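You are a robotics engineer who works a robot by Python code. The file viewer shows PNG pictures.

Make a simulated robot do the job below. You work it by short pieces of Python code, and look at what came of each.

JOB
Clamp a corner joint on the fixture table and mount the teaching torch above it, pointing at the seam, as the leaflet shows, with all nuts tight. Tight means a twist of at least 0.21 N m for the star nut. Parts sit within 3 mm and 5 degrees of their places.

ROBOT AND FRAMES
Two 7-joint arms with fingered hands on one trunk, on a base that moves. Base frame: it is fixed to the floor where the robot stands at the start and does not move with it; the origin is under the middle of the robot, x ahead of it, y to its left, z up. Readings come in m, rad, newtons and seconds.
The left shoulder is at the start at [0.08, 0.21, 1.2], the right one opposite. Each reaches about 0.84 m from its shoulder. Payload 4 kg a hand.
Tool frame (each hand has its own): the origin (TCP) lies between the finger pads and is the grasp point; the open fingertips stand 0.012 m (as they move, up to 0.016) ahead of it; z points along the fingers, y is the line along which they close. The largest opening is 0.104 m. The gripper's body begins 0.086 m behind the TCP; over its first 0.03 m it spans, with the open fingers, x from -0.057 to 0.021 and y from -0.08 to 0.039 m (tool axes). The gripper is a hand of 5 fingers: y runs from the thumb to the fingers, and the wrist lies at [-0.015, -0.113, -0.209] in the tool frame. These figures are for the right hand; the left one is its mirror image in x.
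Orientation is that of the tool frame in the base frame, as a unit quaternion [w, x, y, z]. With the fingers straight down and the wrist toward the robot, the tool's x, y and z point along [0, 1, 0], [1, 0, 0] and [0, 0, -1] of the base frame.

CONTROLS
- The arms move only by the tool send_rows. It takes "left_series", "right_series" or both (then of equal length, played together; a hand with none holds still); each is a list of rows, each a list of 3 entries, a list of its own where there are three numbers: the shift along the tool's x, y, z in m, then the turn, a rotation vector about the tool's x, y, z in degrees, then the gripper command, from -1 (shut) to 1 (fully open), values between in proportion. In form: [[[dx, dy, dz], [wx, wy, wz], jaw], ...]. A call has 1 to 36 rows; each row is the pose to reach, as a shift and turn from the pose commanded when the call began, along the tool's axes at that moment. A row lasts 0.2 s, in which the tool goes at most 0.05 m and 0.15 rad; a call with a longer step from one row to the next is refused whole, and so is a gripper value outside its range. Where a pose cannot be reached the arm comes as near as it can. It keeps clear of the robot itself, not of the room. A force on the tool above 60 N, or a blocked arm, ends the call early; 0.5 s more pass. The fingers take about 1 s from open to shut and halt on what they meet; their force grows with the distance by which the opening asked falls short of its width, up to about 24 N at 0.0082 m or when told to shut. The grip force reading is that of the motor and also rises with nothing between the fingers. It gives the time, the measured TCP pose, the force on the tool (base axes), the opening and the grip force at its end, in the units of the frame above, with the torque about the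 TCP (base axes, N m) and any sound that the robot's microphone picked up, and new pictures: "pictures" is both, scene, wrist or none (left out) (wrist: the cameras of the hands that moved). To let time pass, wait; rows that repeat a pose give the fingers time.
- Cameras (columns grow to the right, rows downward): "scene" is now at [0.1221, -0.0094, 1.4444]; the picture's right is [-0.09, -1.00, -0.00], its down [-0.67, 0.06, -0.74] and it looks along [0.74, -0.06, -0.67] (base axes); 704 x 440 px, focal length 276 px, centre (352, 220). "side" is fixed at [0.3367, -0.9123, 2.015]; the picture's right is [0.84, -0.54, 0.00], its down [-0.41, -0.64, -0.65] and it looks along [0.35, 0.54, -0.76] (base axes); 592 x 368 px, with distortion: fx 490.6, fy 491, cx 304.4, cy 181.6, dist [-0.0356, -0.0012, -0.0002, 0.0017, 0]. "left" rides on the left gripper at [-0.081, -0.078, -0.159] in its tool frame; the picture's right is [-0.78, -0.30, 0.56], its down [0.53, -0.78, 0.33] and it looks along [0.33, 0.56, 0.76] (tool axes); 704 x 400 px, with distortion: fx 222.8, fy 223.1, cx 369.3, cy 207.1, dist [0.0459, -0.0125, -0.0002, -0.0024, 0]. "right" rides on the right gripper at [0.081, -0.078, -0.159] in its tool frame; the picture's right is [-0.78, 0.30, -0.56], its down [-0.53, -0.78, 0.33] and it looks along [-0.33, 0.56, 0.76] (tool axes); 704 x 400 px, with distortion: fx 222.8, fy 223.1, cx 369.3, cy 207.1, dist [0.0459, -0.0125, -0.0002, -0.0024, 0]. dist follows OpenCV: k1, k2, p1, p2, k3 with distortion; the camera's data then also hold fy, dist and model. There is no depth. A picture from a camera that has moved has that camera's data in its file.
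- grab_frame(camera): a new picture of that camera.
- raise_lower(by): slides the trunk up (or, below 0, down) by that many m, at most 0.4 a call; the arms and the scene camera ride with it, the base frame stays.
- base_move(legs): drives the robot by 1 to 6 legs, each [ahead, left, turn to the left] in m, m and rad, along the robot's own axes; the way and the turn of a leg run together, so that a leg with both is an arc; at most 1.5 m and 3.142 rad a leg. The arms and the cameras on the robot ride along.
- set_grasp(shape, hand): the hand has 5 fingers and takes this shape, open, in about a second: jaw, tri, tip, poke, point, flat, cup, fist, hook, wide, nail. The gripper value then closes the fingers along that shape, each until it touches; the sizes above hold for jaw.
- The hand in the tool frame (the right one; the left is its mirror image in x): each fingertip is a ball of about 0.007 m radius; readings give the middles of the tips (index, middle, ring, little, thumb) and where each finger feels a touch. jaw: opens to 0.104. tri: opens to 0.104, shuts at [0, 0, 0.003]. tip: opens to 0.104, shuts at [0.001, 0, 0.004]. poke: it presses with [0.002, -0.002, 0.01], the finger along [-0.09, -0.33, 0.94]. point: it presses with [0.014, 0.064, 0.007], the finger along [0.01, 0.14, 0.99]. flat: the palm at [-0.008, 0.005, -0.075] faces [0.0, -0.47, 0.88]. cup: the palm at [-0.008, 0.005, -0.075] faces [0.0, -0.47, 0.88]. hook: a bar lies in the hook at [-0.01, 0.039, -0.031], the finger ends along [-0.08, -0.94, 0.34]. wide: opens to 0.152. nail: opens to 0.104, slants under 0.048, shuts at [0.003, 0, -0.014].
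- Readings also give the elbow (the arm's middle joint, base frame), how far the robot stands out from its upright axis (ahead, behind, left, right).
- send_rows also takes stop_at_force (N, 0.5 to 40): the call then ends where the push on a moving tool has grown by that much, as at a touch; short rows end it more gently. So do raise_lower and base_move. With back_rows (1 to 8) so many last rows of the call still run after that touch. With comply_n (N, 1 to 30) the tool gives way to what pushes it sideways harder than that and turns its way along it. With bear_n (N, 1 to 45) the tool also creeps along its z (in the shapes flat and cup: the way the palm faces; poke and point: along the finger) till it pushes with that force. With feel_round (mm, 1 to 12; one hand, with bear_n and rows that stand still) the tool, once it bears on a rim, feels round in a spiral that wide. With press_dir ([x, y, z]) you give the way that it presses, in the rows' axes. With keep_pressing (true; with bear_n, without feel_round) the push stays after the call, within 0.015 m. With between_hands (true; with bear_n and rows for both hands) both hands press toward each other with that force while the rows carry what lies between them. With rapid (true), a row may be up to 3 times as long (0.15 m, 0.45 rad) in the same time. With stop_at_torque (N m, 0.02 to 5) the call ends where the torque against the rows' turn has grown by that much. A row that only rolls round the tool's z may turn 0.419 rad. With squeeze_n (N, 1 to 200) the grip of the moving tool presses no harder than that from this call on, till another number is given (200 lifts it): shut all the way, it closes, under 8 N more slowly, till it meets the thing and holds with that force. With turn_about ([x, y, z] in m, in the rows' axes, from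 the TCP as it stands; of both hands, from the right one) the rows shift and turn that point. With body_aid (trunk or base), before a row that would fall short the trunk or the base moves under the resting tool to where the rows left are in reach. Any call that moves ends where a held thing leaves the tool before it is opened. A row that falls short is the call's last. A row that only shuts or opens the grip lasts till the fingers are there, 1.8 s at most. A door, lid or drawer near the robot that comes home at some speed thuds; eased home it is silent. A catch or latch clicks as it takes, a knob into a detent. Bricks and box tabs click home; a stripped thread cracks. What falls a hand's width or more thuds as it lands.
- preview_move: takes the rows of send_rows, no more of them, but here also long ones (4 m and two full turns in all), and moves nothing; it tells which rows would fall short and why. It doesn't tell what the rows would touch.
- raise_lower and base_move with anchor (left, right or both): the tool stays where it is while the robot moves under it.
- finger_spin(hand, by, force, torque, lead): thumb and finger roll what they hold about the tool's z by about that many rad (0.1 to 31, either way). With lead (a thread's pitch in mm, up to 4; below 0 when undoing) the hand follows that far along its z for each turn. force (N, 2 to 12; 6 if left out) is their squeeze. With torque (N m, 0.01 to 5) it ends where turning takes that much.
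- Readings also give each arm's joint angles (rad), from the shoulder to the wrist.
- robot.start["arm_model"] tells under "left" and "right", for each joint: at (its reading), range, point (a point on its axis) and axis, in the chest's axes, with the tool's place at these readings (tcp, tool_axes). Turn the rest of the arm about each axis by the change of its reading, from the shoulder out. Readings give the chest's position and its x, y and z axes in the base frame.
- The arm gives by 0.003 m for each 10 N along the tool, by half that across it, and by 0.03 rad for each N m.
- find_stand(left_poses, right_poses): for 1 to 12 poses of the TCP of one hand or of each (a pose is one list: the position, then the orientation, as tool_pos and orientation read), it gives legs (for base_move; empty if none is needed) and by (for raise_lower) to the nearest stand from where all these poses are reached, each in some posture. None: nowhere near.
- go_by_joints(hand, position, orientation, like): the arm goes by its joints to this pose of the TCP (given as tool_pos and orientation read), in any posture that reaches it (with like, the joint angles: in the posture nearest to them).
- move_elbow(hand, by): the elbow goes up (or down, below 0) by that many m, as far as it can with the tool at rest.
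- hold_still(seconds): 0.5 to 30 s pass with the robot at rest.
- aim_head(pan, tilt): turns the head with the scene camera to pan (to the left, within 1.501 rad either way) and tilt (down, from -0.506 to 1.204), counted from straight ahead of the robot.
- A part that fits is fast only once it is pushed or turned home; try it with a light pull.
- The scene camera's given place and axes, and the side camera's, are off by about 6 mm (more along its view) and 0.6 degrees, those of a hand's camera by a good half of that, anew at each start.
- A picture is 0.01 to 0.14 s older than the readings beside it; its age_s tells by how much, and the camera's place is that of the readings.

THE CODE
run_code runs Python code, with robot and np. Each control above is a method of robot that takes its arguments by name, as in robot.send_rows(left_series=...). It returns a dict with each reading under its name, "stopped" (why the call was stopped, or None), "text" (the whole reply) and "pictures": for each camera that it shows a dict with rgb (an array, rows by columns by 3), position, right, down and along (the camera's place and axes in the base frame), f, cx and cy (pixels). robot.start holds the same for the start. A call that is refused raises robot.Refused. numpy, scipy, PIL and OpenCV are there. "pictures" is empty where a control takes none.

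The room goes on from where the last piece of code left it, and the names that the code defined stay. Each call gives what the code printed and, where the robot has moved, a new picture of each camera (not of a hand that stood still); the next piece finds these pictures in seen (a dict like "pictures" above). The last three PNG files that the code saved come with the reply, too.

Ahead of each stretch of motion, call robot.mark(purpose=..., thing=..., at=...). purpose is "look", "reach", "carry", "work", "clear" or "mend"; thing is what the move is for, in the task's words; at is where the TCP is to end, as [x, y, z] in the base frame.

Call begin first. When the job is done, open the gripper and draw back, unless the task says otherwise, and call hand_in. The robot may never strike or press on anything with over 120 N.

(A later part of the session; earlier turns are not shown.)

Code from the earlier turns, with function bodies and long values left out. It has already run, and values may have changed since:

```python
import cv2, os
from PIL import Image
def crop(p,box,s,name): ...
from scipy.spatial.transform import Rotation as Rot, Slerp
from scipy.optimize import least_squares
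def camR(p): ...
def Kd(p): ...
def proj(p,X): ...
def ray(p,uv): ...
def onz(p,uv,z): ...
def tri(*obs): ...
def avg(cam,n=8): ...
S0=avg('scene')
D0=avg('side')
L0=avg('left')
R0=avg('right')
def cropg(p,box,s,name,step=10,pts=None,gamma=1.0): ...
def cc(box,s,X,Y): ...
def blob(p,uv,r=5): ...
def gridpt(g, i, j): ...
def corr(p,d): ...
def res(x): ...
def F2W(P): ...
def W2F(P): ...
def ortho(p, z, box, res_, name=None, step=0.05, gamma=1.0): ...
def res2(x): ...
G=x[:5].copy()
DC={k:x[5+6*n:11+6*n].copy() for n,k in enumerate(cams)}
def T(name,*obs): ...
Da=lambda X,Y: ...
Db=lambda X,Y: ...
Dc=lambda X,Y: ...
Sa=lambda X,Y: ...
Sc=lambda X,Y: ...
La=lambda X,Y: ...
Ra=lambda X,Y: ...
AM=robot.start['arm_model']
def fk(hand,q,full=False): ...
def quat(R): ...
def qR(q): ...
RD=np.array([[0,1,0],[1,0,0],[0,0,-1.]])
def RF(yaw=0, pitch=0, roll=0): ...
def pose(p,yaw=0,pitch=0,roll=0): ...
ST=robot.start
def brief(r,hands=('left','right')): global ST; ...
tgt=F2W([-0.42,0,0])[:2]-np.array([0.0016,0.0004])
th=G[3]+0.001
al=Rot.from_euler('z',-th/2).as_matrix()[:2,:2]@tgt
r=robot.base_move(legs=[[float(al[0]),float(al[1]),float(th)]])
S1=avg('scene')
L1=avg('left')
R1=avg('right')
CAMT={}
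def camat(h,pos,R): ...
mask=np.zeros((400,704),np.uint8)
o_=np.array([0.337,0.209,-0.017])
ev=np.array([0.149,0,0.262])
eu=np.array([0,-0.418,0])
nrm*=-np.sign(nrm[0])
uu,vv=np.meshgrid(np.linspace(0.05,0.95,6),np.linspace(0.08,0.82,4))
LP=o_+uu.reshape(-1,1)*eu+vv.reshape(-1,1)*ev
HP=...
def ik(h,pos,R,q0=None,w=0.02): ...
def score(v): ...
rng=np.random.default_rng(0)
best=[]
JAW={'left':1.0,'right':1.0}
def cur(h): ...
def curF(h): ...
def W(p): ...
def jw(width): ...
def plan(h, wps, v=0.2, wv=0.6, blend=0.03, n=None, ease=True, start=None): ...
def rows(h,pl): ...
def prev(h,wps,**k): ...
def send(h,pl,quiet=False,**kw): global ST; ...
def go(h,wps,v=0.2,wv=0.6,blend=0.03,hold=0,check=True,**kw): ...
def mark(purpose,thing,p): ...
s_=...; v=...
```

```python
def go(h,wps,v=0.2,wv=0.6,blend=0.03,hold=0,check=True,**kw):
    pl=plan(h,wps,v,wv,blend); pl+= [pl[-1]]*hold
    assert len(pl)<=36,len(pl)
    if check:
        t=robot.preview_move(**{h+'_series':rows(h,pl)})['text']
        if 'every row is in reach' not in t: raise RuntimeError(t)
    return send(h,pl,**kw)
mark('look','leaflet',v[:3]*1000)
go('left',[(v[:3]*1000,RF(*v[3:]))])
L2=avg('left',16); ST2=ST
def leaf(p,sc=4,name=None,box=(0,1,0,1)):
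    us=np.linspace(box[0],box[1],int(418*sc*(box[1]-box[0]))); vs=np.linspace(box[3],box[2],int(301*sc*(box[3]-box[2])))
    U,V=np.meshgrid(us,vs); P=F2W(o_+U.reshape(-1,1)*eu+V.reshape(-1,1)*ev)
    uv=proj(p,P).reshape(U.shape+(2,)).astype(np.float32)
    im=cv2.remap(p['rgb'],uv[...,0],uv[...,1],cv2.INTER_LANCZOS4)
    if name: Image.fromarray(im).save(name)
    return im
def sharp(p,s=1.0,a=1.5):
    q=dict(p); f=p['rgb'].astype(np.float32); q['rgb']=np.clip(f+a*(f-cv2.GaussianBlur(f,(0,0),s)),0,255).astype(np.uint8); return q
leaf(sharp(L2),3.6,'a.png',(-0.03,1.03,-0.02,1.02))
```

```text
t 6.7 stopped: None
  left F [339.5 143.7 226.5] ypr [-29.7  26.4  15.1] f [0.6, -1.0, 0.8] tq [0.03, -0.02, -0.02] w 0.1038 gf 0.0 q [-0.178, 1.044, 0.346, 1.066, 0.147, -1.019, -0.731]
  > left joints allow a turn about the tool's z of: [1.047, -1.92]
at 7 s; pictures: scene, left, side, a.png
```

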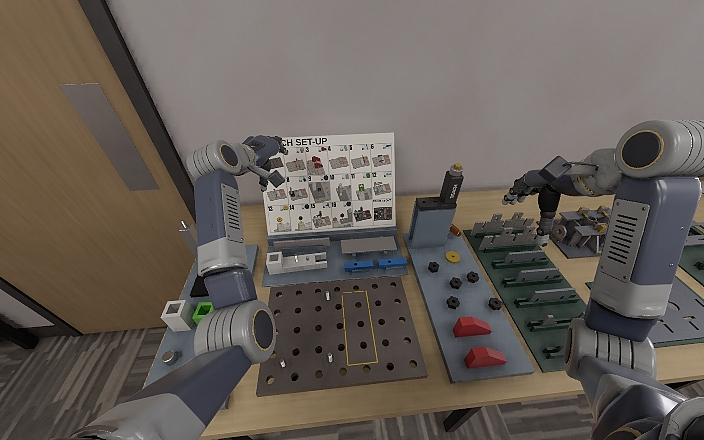

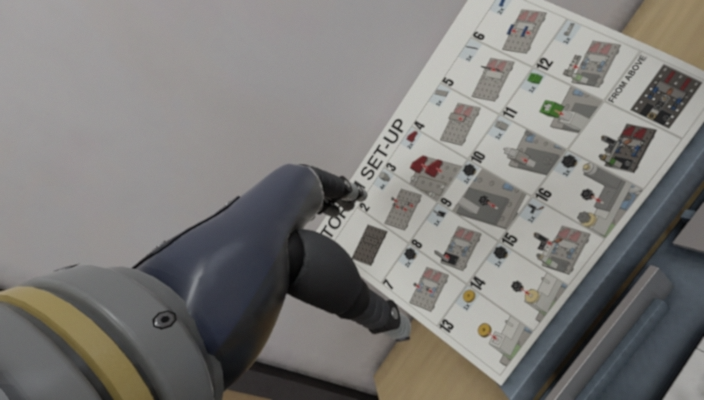

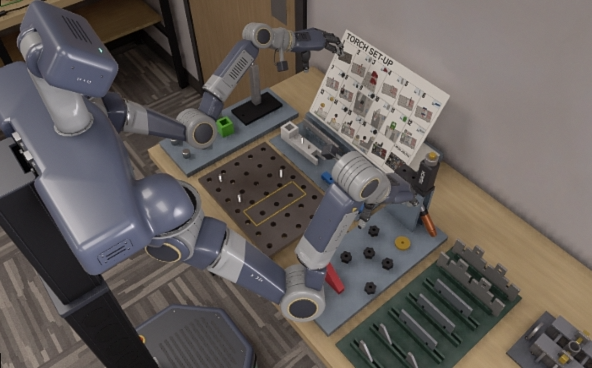

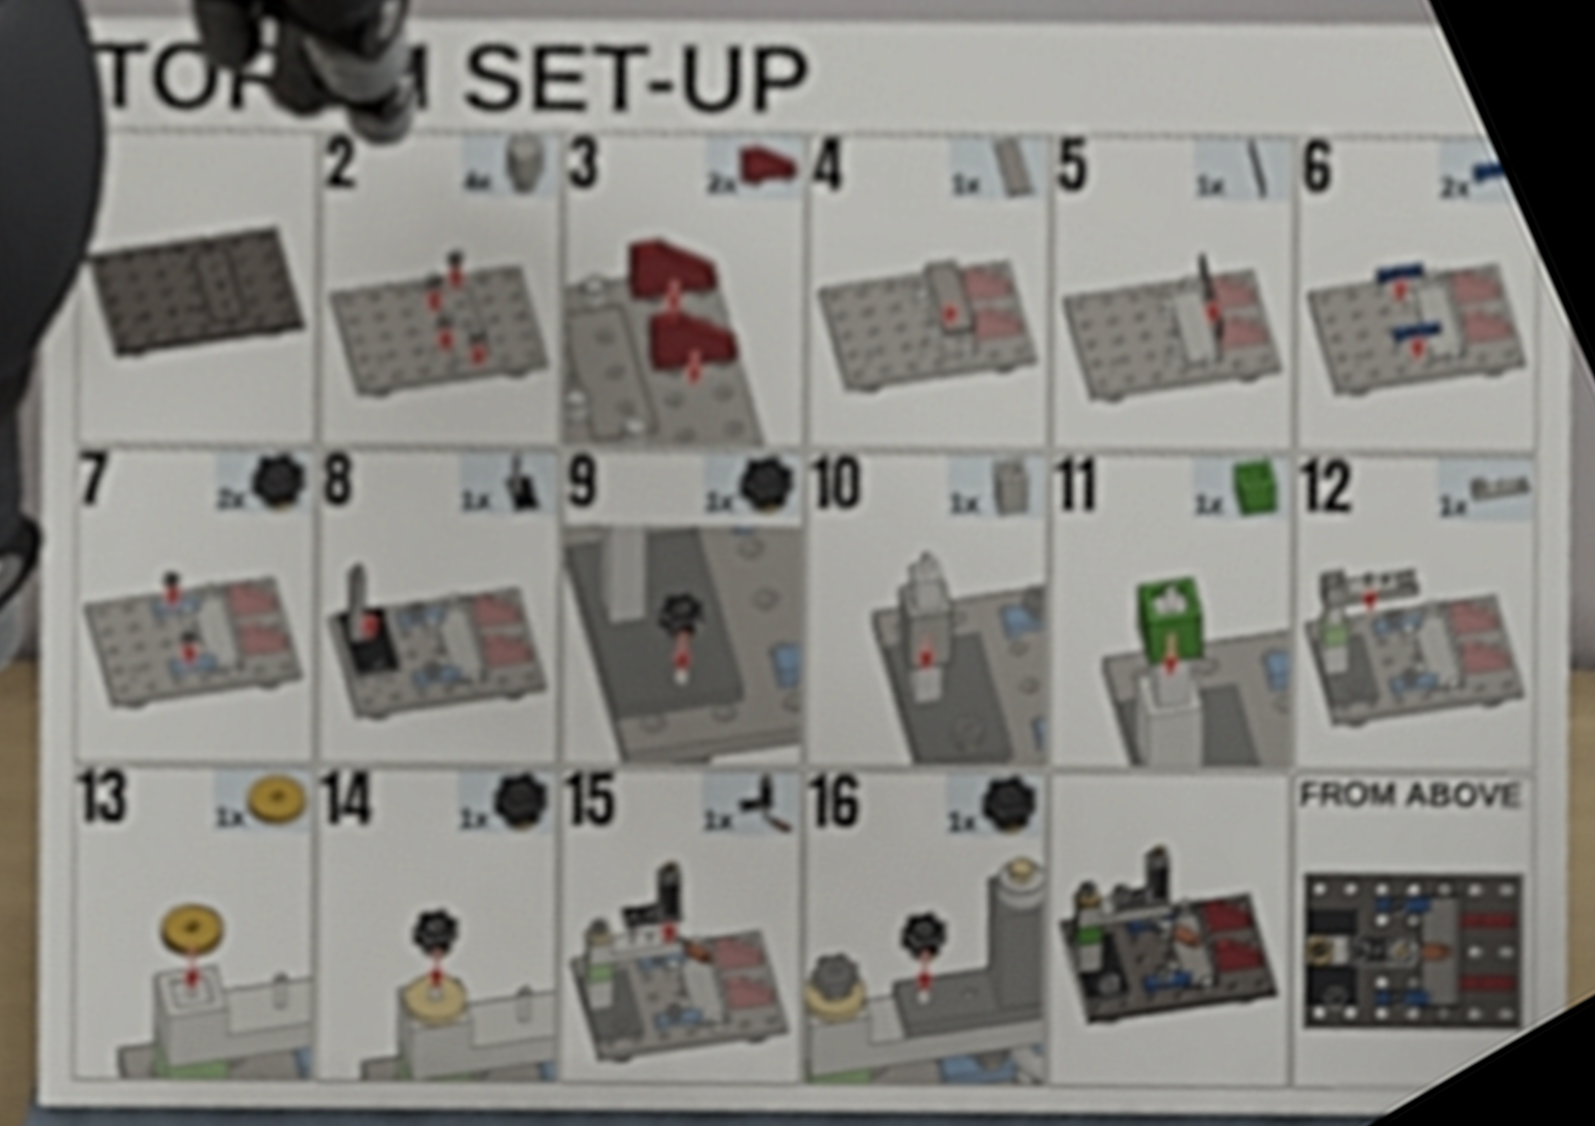

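```python
ps=[robot.grab_frame(camera='left')['pictures']['left']['rgb'].astype(np.float32) for i in range(40)]
Lf=np.mean(ps,0)
def wiener(f,s=0.9,k=0.01):
    f=cv2.copyMakeBorder(f.astype(np.float32),20,20,20,20,cv2.BORDER_REFLECT)
    fy=np.fft.fftfreq(f.shape[0])[:,None]; fx=np.fft.fftfreq(f.shape[1])[None]
    Hh=np.exp(-2*np.pi**2*s*s*(fx**2+fy**2)); Wf=(1+k)*Hh/(Hh**2+k)
    o=np.stack([np.real(np.fft.ifft2(np.fft.fft2(f[...,c])*Wf)) for c in range(3)],-1)
    return o[20:-20,20:-20]
L2d=dict(L2); L2d['rgb']=np.clip(wiener(Lf,0.9,0.01)*1.25,0,255).astype(np.uint8)
def cell(r_,c_,sc=11):
    u0=-0.03+1.06*(76+243.5*c_)/1595; u1=u0+1.06*243.5/1595
    v1=1.02-1.04*(132+317*r_)/1126; v0=v1-1.04*317/1126
    im=leaf(L2d,sc,None,(u0,u1,v0,v1)); return cv2.resize(im,(int(67*sc),int(88*sc)))
Image.fromarray(np.hstack([cell(0,1),cell(0,2)])).save('a.png')
Image.fromarray(np.hstack([cell(0,3),cell(0,4)])).save('b.png')
Image.fromarray(np.hstack([cell(2,4,12),cell(2,5,12)])).save('c.png')
```

```text
at 7 s; pictures: a.png, b.png, c.png
```

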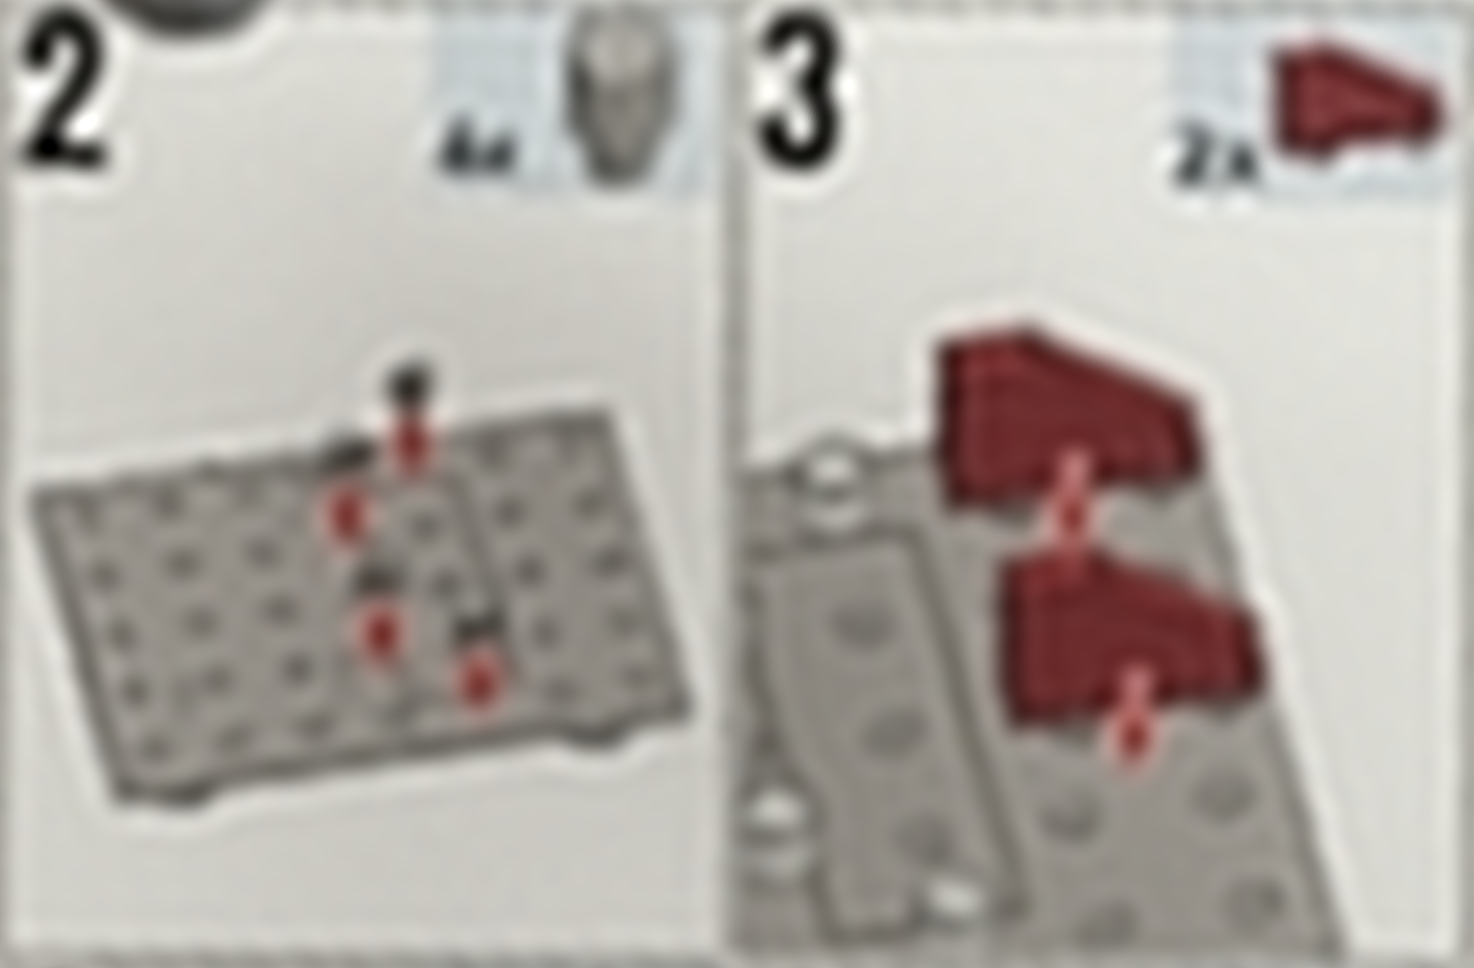

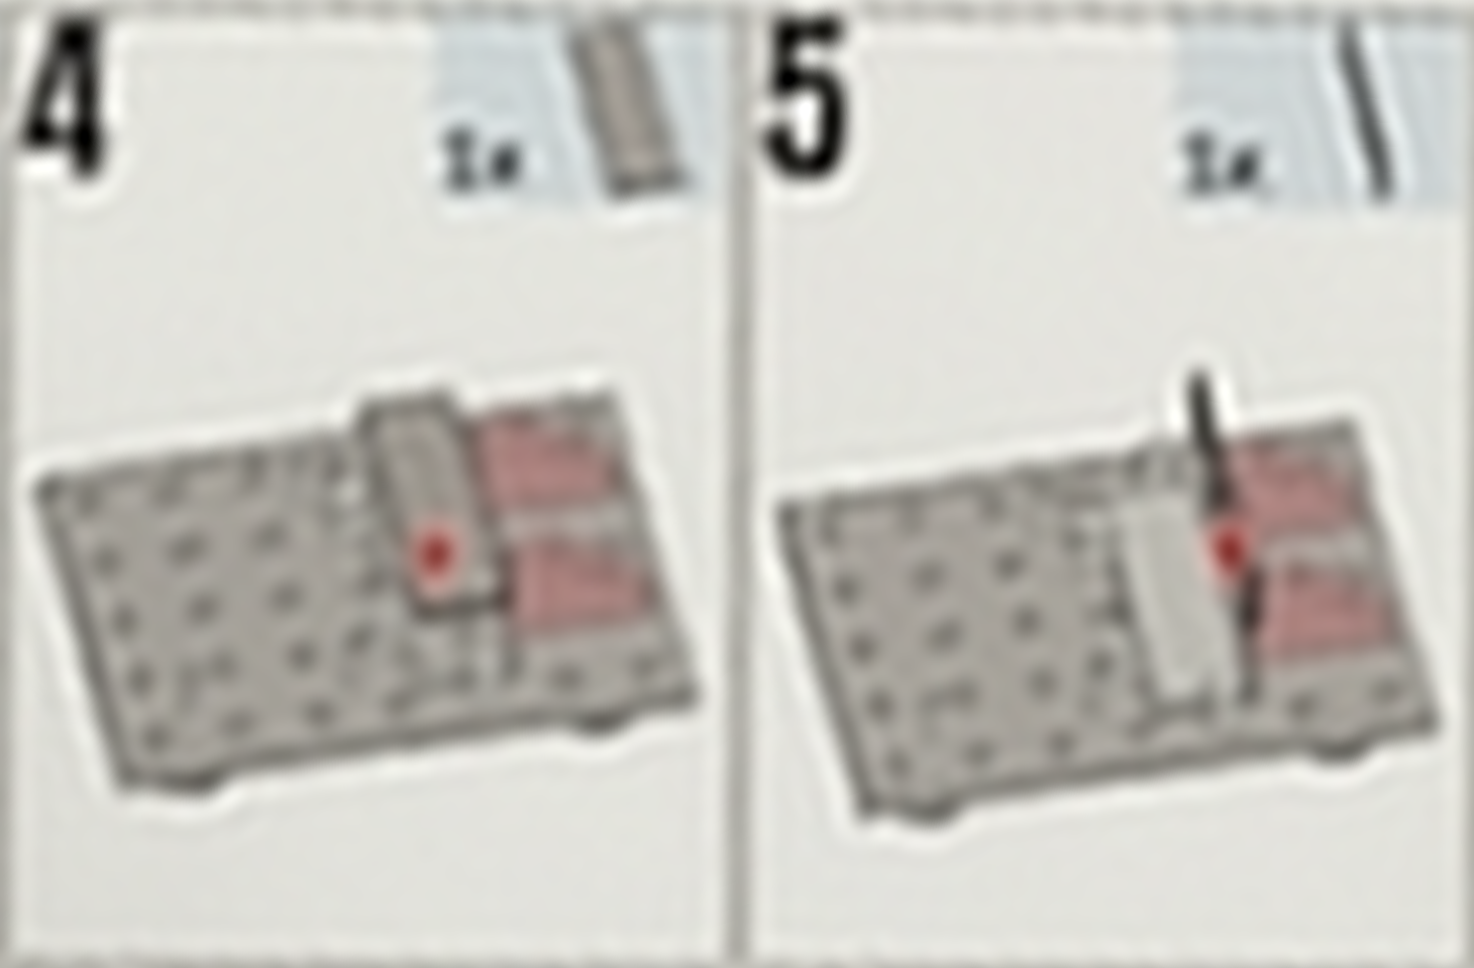

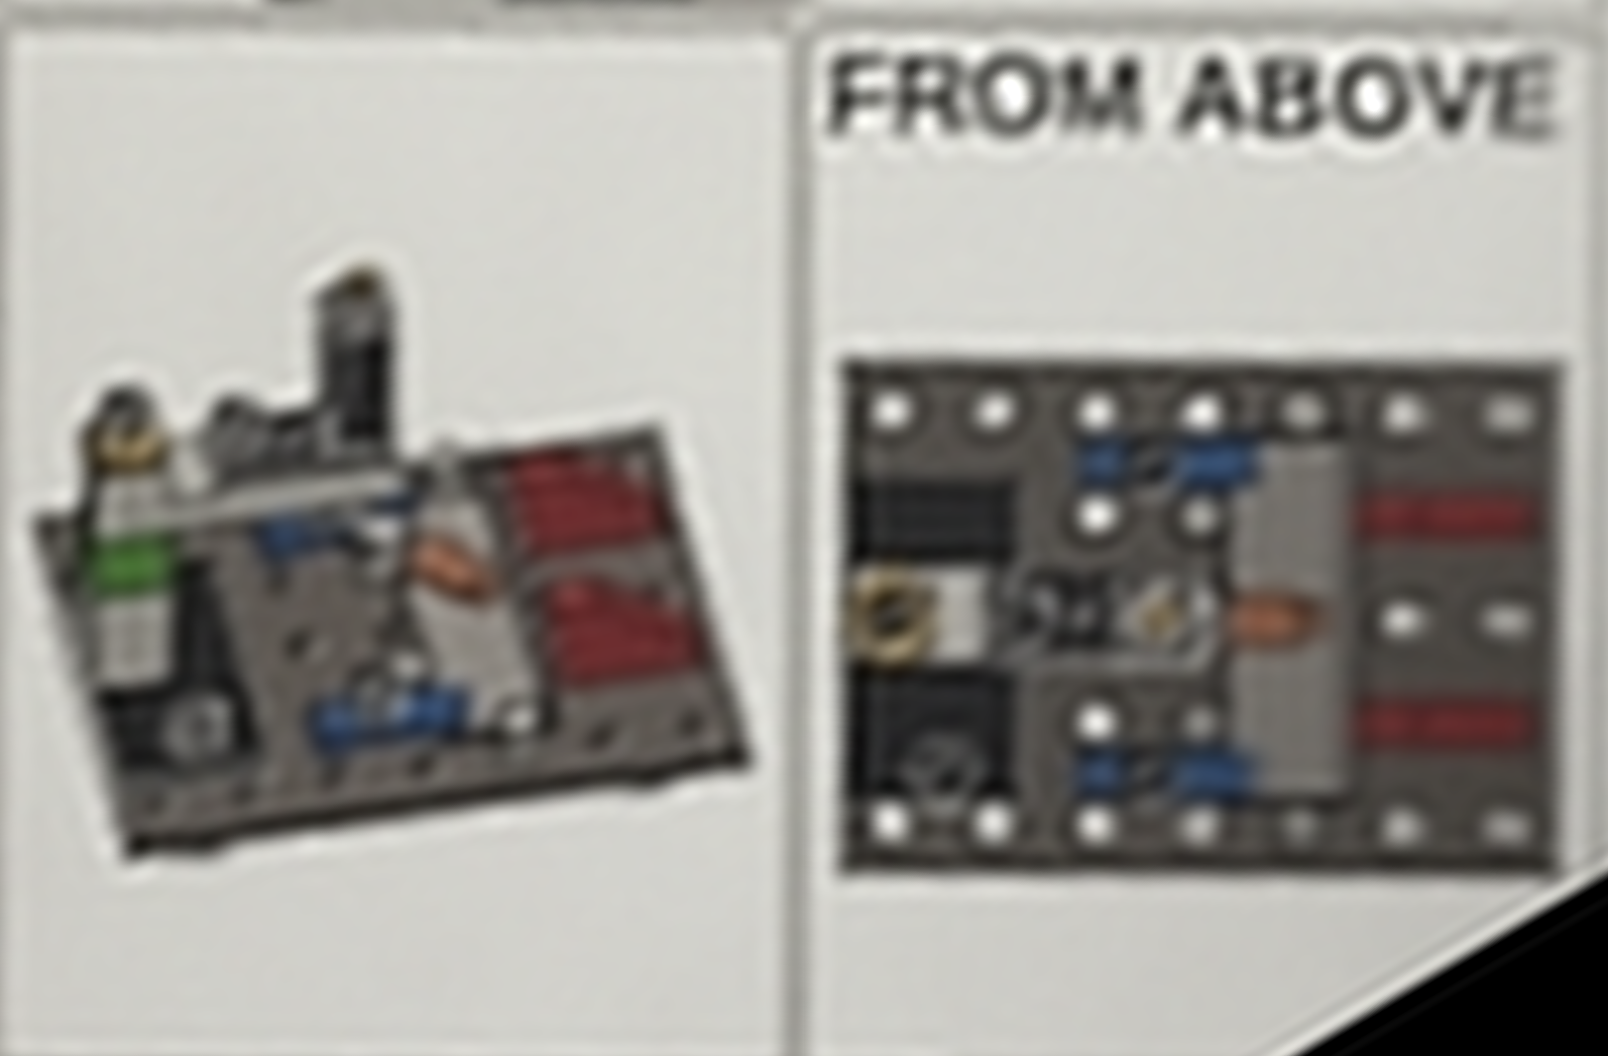

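```python
Image.fromarray(np.hstack([cell(0,5,8),cell(1,0,8),cell(1,1,8)])).save('a.png')
Image.fromarray(np.hstack([cell(1,2,8),cell(1,3,8),cell(1,5,8)])).save('b.png')
Image.fromarray(np.hstack([cell(2,0,8),cell(2,2,8),cell(2,3,8)])).save('c.png')
```

```text
at 7 s; pictures: a.png, b.png, c.png
```

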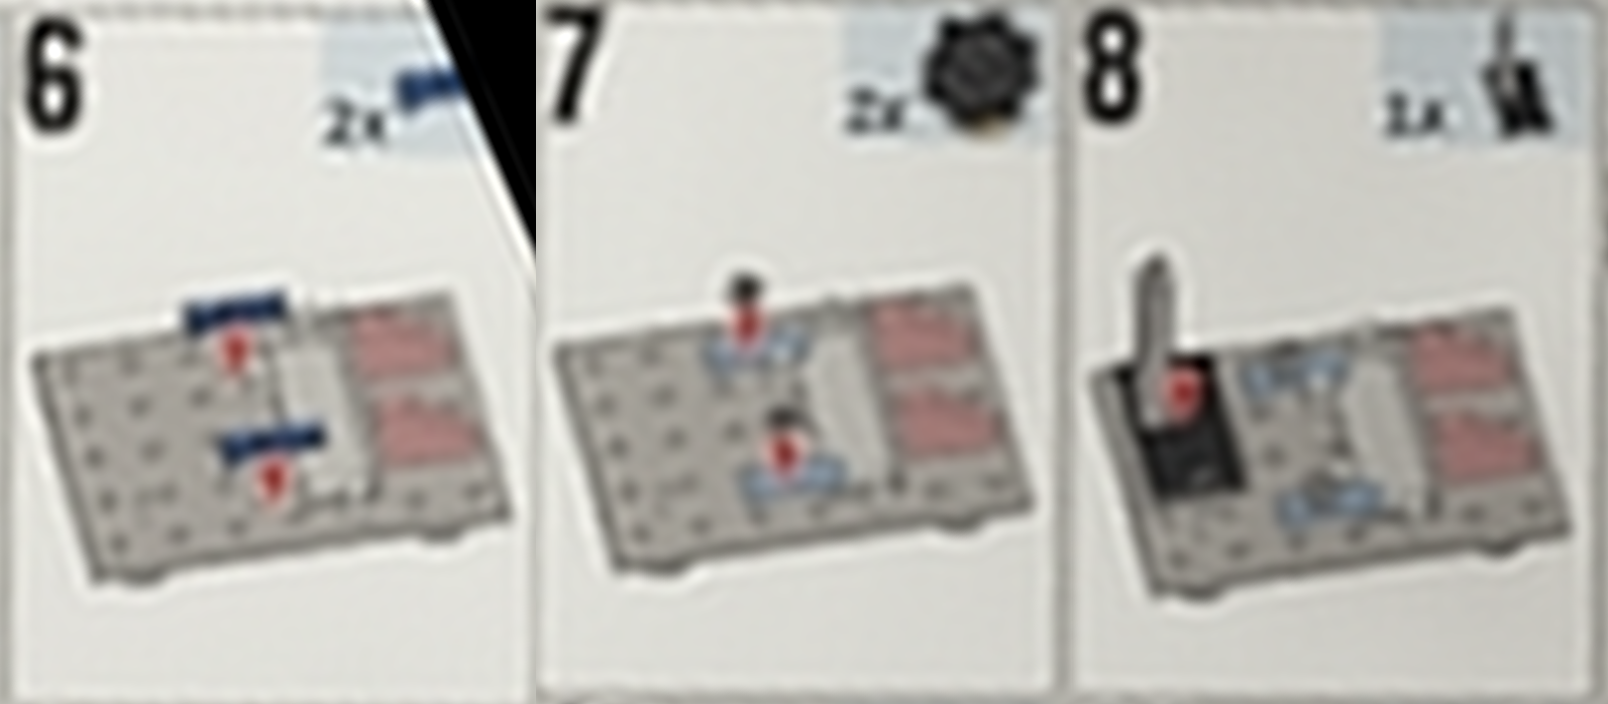

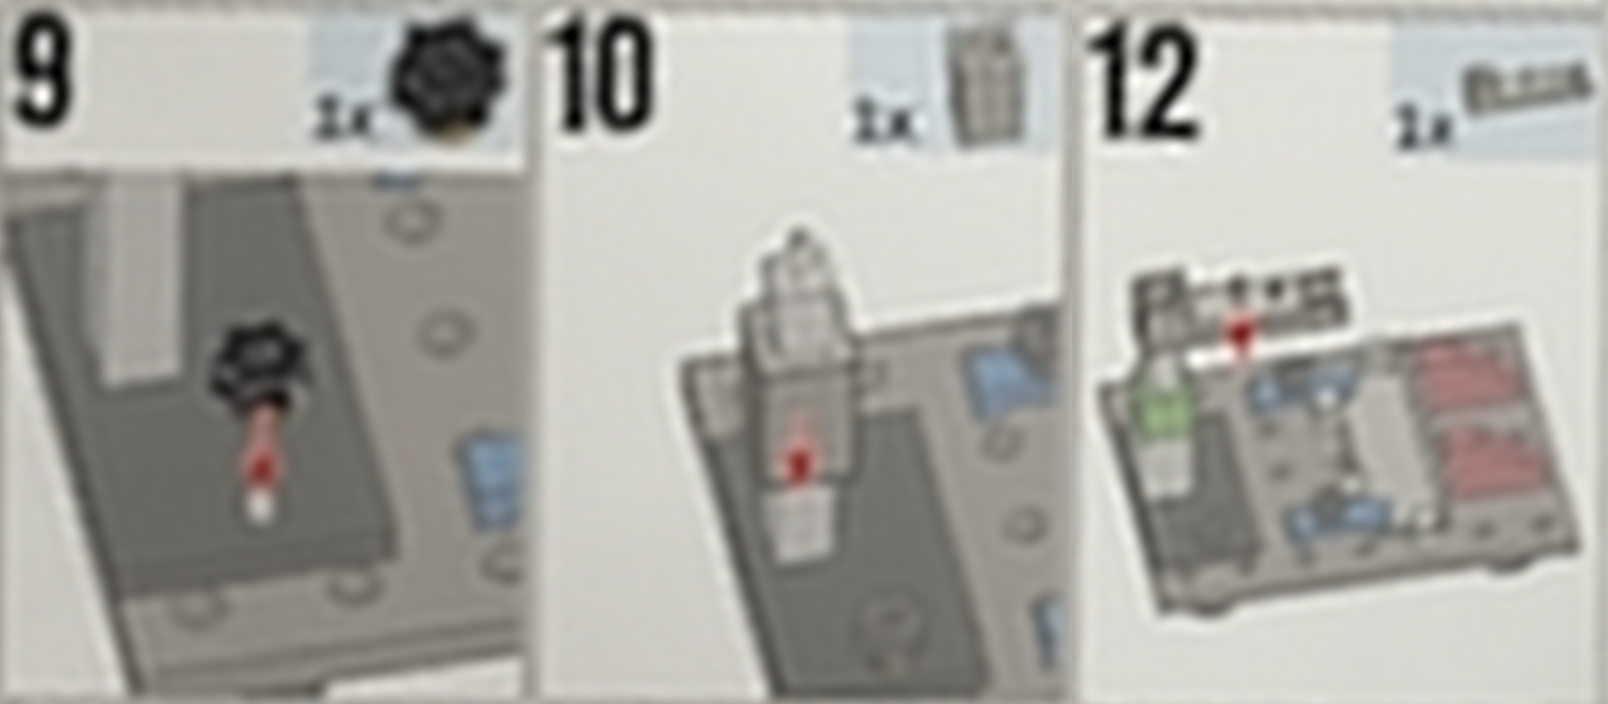

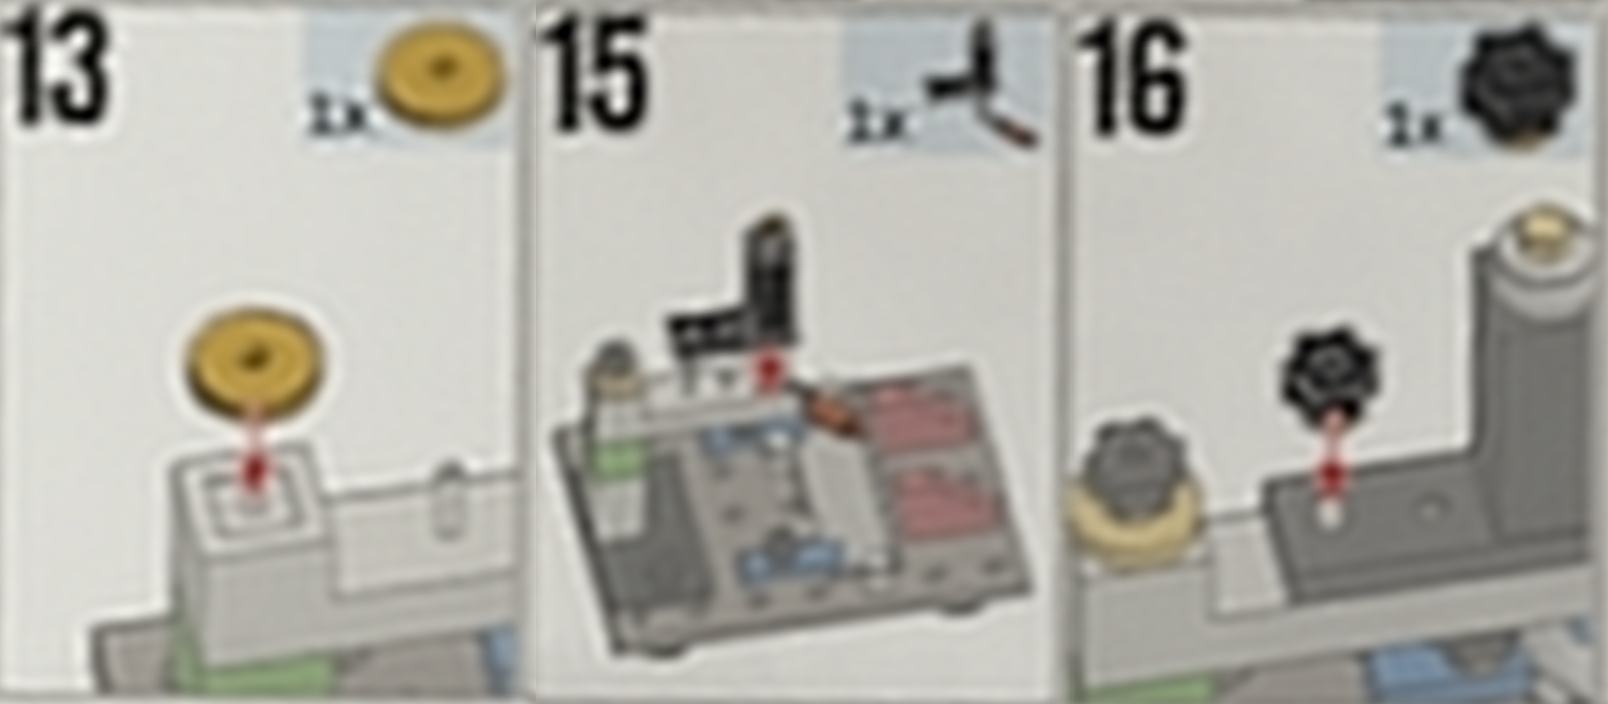

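```python
def chk(h,st,p):
    Rt=qR(st[h+'_orientation']); pos=np.array(st[h+'_tool_pos'])
    Rc=np.array(st['chest axes']).T; pf,Rf,_=fk(h,st[h+'_joint angles']); pf=Rc@pf+st['chest position']
    print(h,'cam in tool',Rt.T@(p['position']-pos),'rot',Rot.from_matrix(CAMT[h][1].T@Rt.T@camR(p)).as_rotvec(),'fk-read',pf-pos)
chk('left',robot.start,L0); chk('right',robot.start,R0); chk('left',ST2,L2)
mark('reach','stop pin',(-25,308,-19))
r=robot.set_grasp(shape='tri',hand='left'); brief(r,('left',)); print(r['left_fingertips'])
chk('left',r,robot.grab_frame(camera='left')['pictures']['left'])
chk('right',r,robot.grab_frame(camera='right')['pictures']['right'])
```

```text
left cam in tool [-0.0825 -0.078  -0.1611] rot [0.0019 0.0007 0.0005] fk-read [-0.003   0.0021  0.0038]
right cam in tool [ 0.0822 -0.0776 -0.156 ] rot [ 0.0011  0.0004 -0.0013] fk-read [-0.0025  0.0017  0.002 ]
left cam in tool [-0.0813 -0.0799 -0.1604] rot [0.0025 0.0021 0.0038] fk-read [-0.0054  0.001   0.0019]
t 7.6 stopped: None
  left F [339.4 144.  226.7] ypr [-30.1  26.4  15. ] f [-0.4, 0.4, -0.3] tq [-0.03, 0.04, 0.04] w 0.102 gf 0.1 q [-0.176, 1.045, 0.346, 1.065, 0.152, -1.023, -0.738]
[[-0.0088, 0.0579, 0.0027], [0.0088, 0.0594, 0.0047], [0.0254, -0.007, -0.0525], [0.0364, -0.0091, -0.0554], [-0.0004, -0.059, 0.0028]]
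left cam in tool [-0.0826 -0.0785 -0.1589] rot [0.0007 0.0002 0.0032] fk-read [-0.0055  0.0009  0.0015]
right cam in tool [ 0.0829 -0.0789 -0.1577] rot [-0.0004 -0.0001 -0.0012] fk-read [-0.0047  0.0007  0.0012]
at 8 s; pictures: scene, side
```

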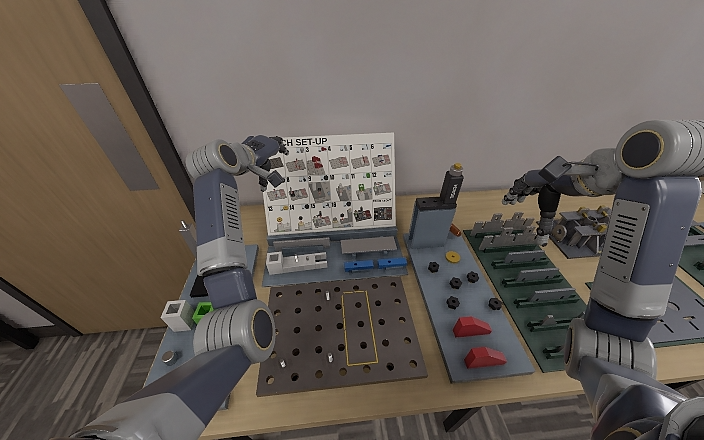

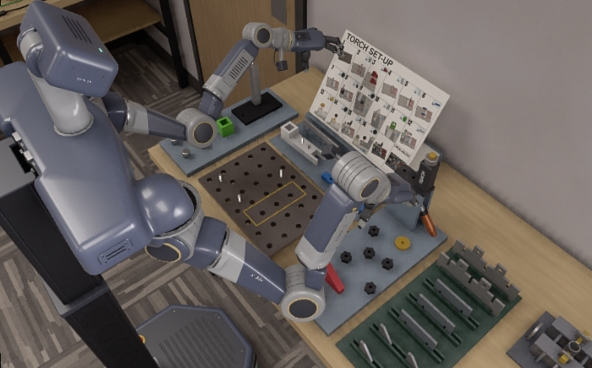

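```python
mark('reach','stop pin',(-25,308,-19))
r=go('left',[((180,200,170),RF(-25,10,5),None),((-25,308,90),RF(-20),jw(50)),((-25,308,25),RF(-20),jw(44))],blend=0.05)
print(r['left_fingertips'])
L3=avg('left'); ST3=ST; S3=avg('scene')
chk('left',ST,L3)
cropg(L3,(250,0,704,400),3,'a.png',step=20,pts=proj(corr(L3,DC['L']),[W((-25,308.4,-13)),W((-90,308.5,-13)),W((-25,383.5,-13))]+[W((i*50,j*50,0)) for i in range(-2,3) for j in range(-3,4)]))
```

```text
t 11.1 stopped: None
  left F [-27.4 307.2  25.6] ypr [-19.9  -0.3  -0.4] f [0.7, -0.1, -0.2] tq [-0.01, 0.0, 0.02] w 0.0422 gf 0.1 q [-0.012, 0.145, 0.672, 1.963, 0.454, -1.7, -0.869]
  > left joints allow a turn about the tool's z of: [0.524, -4.363]
[[-0.009, 0.0281, 0.0045], [0.0091, 0.0283, 0.0042], [0.0252, -0.0068, -0.0552], [0.0367, -0.0083, -0.0618], [0.0007, -0.0285, 0.003]]
left cam in tool [-0.0819 -0.0775 -0.1594] rot [0.0021 0.0001 0.0018] fk-read [-0.0035  0.0007 -0.0007]
at 11 s; pictures: scene, left, side, a.png
```

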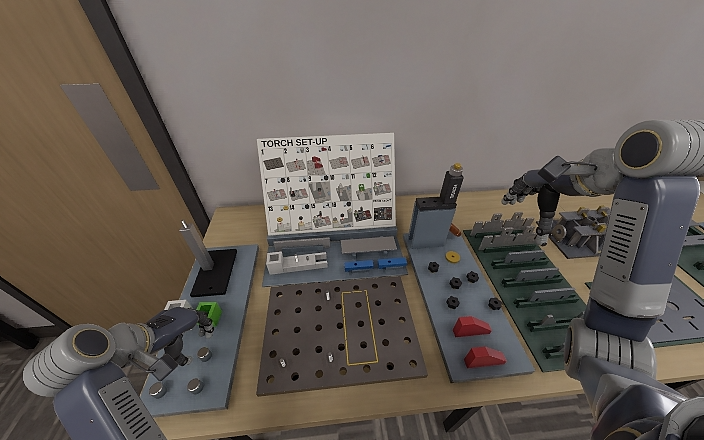

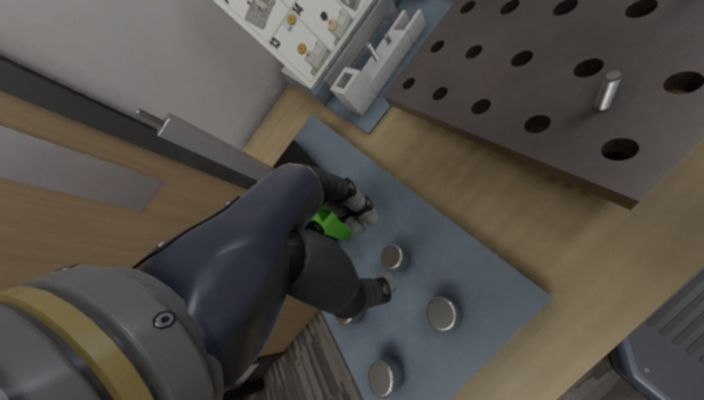

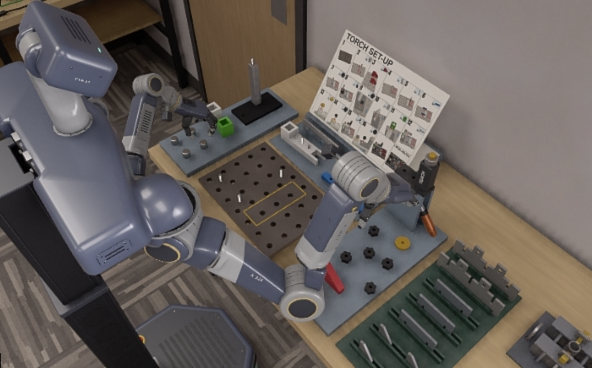

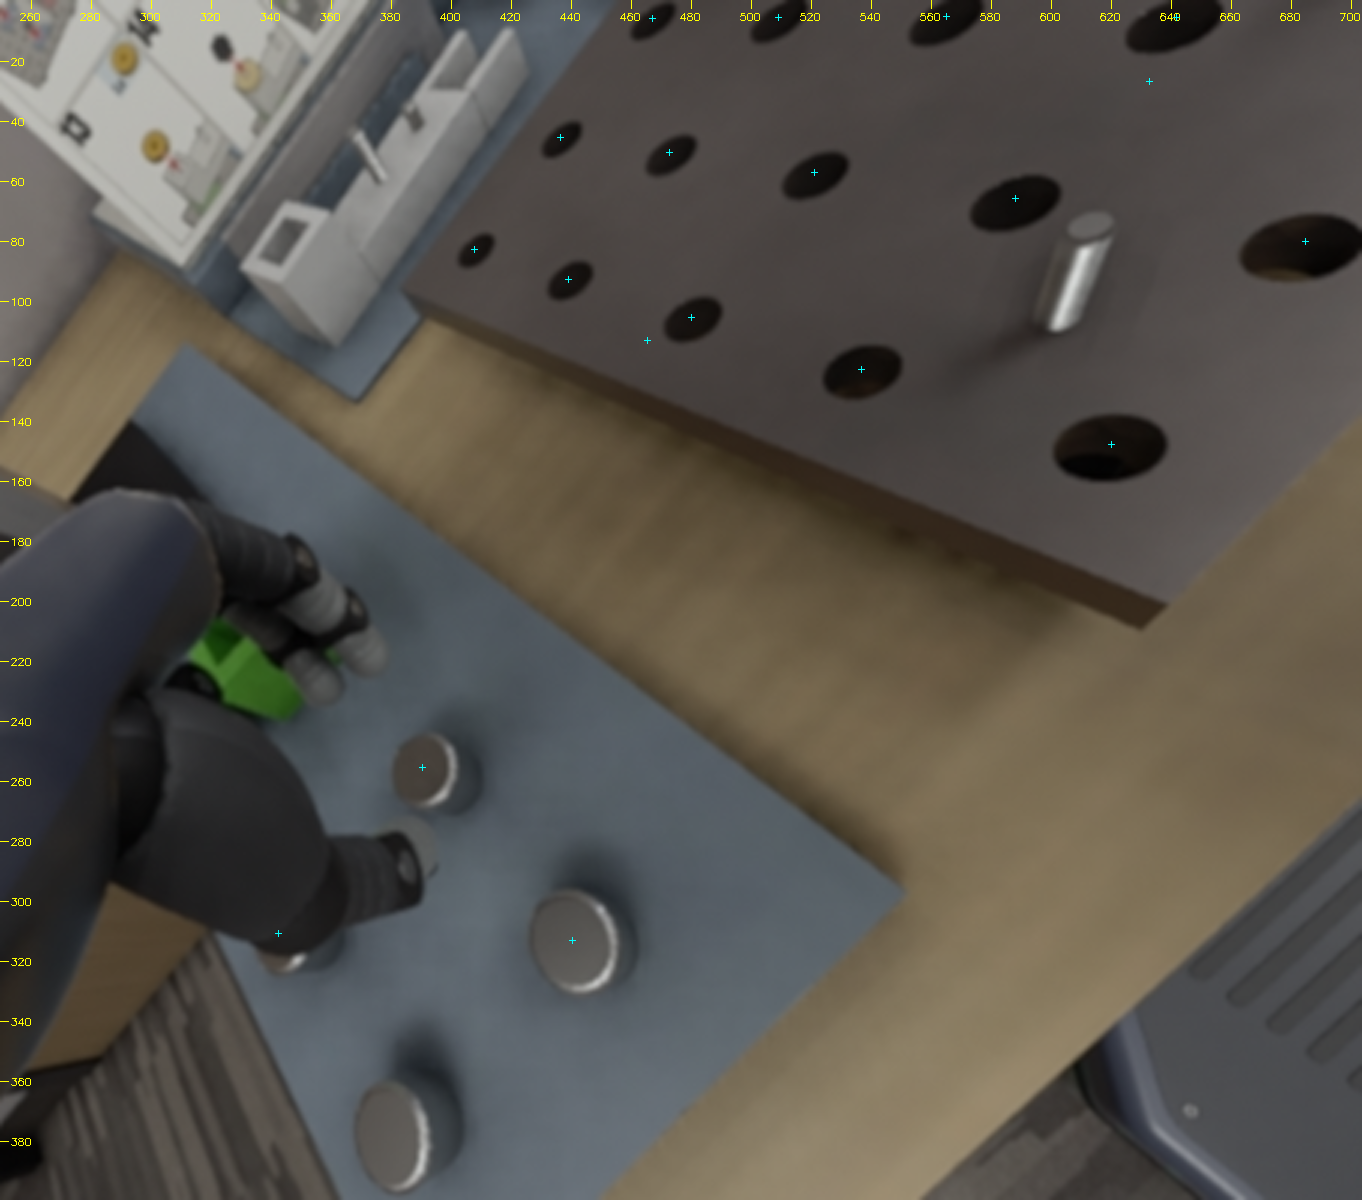

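```python
def sample(p,PF):
    PW=F2W(PF.reshape(-1,3)); uv=proj(p,PW).astype(np.float32)
    Xc=(PW-p['position'])@camR(p); bad=(Xc[:,2]<0.01)|(np.hypot(Xc[:,0],Xc[:,1])>2.0*Xc[:,2])|(uv[:,0]<1)|(uv[:,1]<1)|(uv[:,0]>p['rgb'].shape[1]-2)|(uv[:,1]>p['rgb'].shape[0]-2)
    v=cv2.remap(p['rgb'].astype(np.float32),uv[:,0].reshape(PF.shape[:-1]),uv[:,1].reshape(PF.shape[:-1]),cv2.INTER_CUBIC)
    v[bad.reshape(PF.shape[:-1])]=np.nan
    return v
def findhole(p,c,r0=0.0078):
    # c in F (m); dark disc; returns centre in F, radius, rms
    c=np.array(c,float)
    for it in range(2):
        an=np.linspace(0,2*np.pi,36,endpoint=False); rr=np.linspace(0.002,0.015,66)
        PF=c+np.stack([np.cos(an)[:,None]*rr,np.sin(an)[:,None]*rr,0*an[:,None]*rr],-1)
        v=sample(p,PF)
        if np.isnan(v).any(): return None
        g=v[...,2]; out=np.median(g[:,-8:]); inn=np.percentile(g[:,:15],30)
        if out-inn<15 or inn>0.6*out: return None
        th=(out+inn)/2; E=[]
        for k in range(36):
            if abs(g[k,-6:].mean()-out)>0.25*out: continue
            idx=np.where((g[k,:-1]<th)&(g[k,1:]>=th))[0]
            if len(idx)==0: continue
            i=idx[-1]; rk=rr[i]+(th-g[k,i])/(g[k,i+1]-g[k,i])*(rr[1]-rr[0]); E.append((rk*np.cos(an[k]),rk*np.sin(an[k])))
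        if len(E)<28: return None
        E=np.array(E); s=least_squares(lambda a:(np.hypot(*(E-a[:2]).T)-a[2])/0.0003,[0,0,r0],loss='soft_l1')
        c[:2]+=s.x[:2]
    rms=np.sqrt(np.mean(s.fun**2))*0.0003
    if abs(s.x[2]-r0)>0.0015 or rms>0.0008: return None
    return c,s.x[2],rms
OBS=[]; USED=set()
KEY={'left':'L','right':'R','scene':'S','side':'D'}
def cal(p,k): return corr(p,DC[k])
def addobs(p,k,st=None,verbose=True):
    q=cal(p,k); o=[]; rs=[]; ds=[]
    for i in range(-2,3):
        for j in range(-3,4):
            if (i,j) in USED: continue
            c=np.array([i*.05,j*.05,0]); f=findhole(q,c)
            if f and np.linalg.norm(f[0]-c)<0.006: o.append((c,proj(q,F2W(f[0]))[0])); rs.append(f[1]); ds.append(f[0]-c)
    if verbose: print(k,len(o),'holes; r',np.median(rs) if rs else None,'shift mm',np.round(np.mean(ds,0)*1000,2) if ds else None)
    if len(o)>=2:
        pp={a:b for a,b in p.items() if a!='rgb'}; OBS.append(dict(p=pp,k=k,X=np.array([a for a,b in o]),U=np.array([b for a,b in o]),st=st))
for p,k in ((S0,'S'),(D0,'D'),(L0,'L'),(R0,'R'),(S1,'S'),(L1,'L'),(R1,'R'),(L3,'L'),(S3,'S')): addobs(p,k)
TIPS=[]
def bundle(sp=0.0005,sr=0.001,verbose=True):
    global G,DC
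    ks='SDLR'
    def f(x):
        out=[]; Rg=Rot.from_euler('z',x[3]).as_matrix()
        for n,k in enumerate(ks):
            out.append(x[4+6*n:10+6*n]/(np.array([.004,.004,.007,.007,.007,.007])*(0.55 if k in 'LR' else 1)))
        for m,o in enumerate(OBS):
            n=ks.index(o['k']); e=x[28+6*m:34+6*m]
            q=corr(o['p'],x[4+6*n:10+6*n]+e)
            out.append(((proj(q,o['X']@Rg.T+x[:3])-o['U'])/0.25).ravel()); out.append(e/np.array([sp]*3+[sr]*3))
        for k,p,X,U in TIPS:
            n=ks.index(k); out.append(((proj(corr(p,x[4+6*n:10+6*n]),X)-U)/1.0).ravel())
        return np.concatenate(out)
    x0=np.r_[G[:4],np.concatenate([DC[k] for k in ks]),np.concatenate([o.get('e',np.zeros(6)) for o in OBS])]
    s=least_squares(f,x0,loss='soft_l1',x_scale=0.001,max_nfev=30); x=s.x
    G[:4]=x[:4]
    for n,k in enumerate(ks): DC[k]=x[4+6*n:10+6*n].copy()
    for m,o in enumerate(OBS): o['e']=x[28+6*m:34+6*m].copy()
    if verbose:
        print('G',G,np.degrees(G[3]),'med',np.median(abs(s.fun)))
        for k in ks: print(k,np.round(DC[k]*1000,1))
        for o in OBS[-10:]: print('  ',o['k'],len(o['X']),np.round(o['e']*1000,1))
bundle()
pos,Rt=cur('left'); tips=pos+np.array(ST['left_fingertips'])@Rt.T
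cropg(L3,(330,180,430,320),8,'a.png',pts=proj(cal(L3,'L'),tips))
```

```text
S 27 holes; r 0.007344314617067984 shift mm [0.14 0.06 0.  ]
D 30 holes; r 0.007378675461939675 shift mm [ 0.02 -0.15  0.  ]
L 31 holes; r 0.007230970708289611 shift mm [-0.03  0.17  0.  ]
R 25 holes; r 0.0073972688013288655 shift mm [-0.1  -0.06  0.  ]
S 20 holes; r 0.007739904363907365 shift mm [-0.16 -0.65  0.  ]
L 15 holes; r 0.007319258981638988 shift mm [0.17 1.57 0.  ]
R 8 holes; r 0.007697615735594222 shift mm [-0.25  0.66  0.  ]
L 9 holes; r 0.007672267272175004 shift mm [-1.01  0.74  0.  ]
S 21 holes; r 0.007733045984528841 shift mm [-0.12 -0.61  0.  ]
G [ 0.7365 -0.1036  0.9069  0.1096  0.05  ] 6.281932192858707 med 0.1930574697973384
S [ -8.5  -0.4  -8.1 -11.8  10.    8.1]
D [ 0.9  0.6 -3.7 -2.5  4.4  0.3]
L [ 0.1 -0.3  3.5 -5.6  6.9 -3.5]
R [ 3.2  3.7  1.3  2.   4.1 -0.3]
   S 27 [ 0.1 -0.  -0.  -0.   0.3 -0.1]
   D 30 [ 0.   0.  -0.  -0.   0.1  0. ]
   L 31 [-0.2  0.2  0.5 -0.5 -0.2  0.2]
   R 25 [ 0.2  0.1 -0.4 -0.3  0.   0.4]
   S 20 [-0.1  0.   0.  -0.  -0.1  0.1]
   L 15 [ 0.  -0.6 -0.3  0.6  0.4 -0.4]
   R 8 [-0.1 -0.   0.4  0.5  0.1 -0.5]
   L 9 [ 0.2  0.2 -0.1 -0.3  0.1 -0. ]
   S 21 [-0.1 -0.  -0.  -0.1 -0.   0.1]
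at 11 s; pictures: a.png
```

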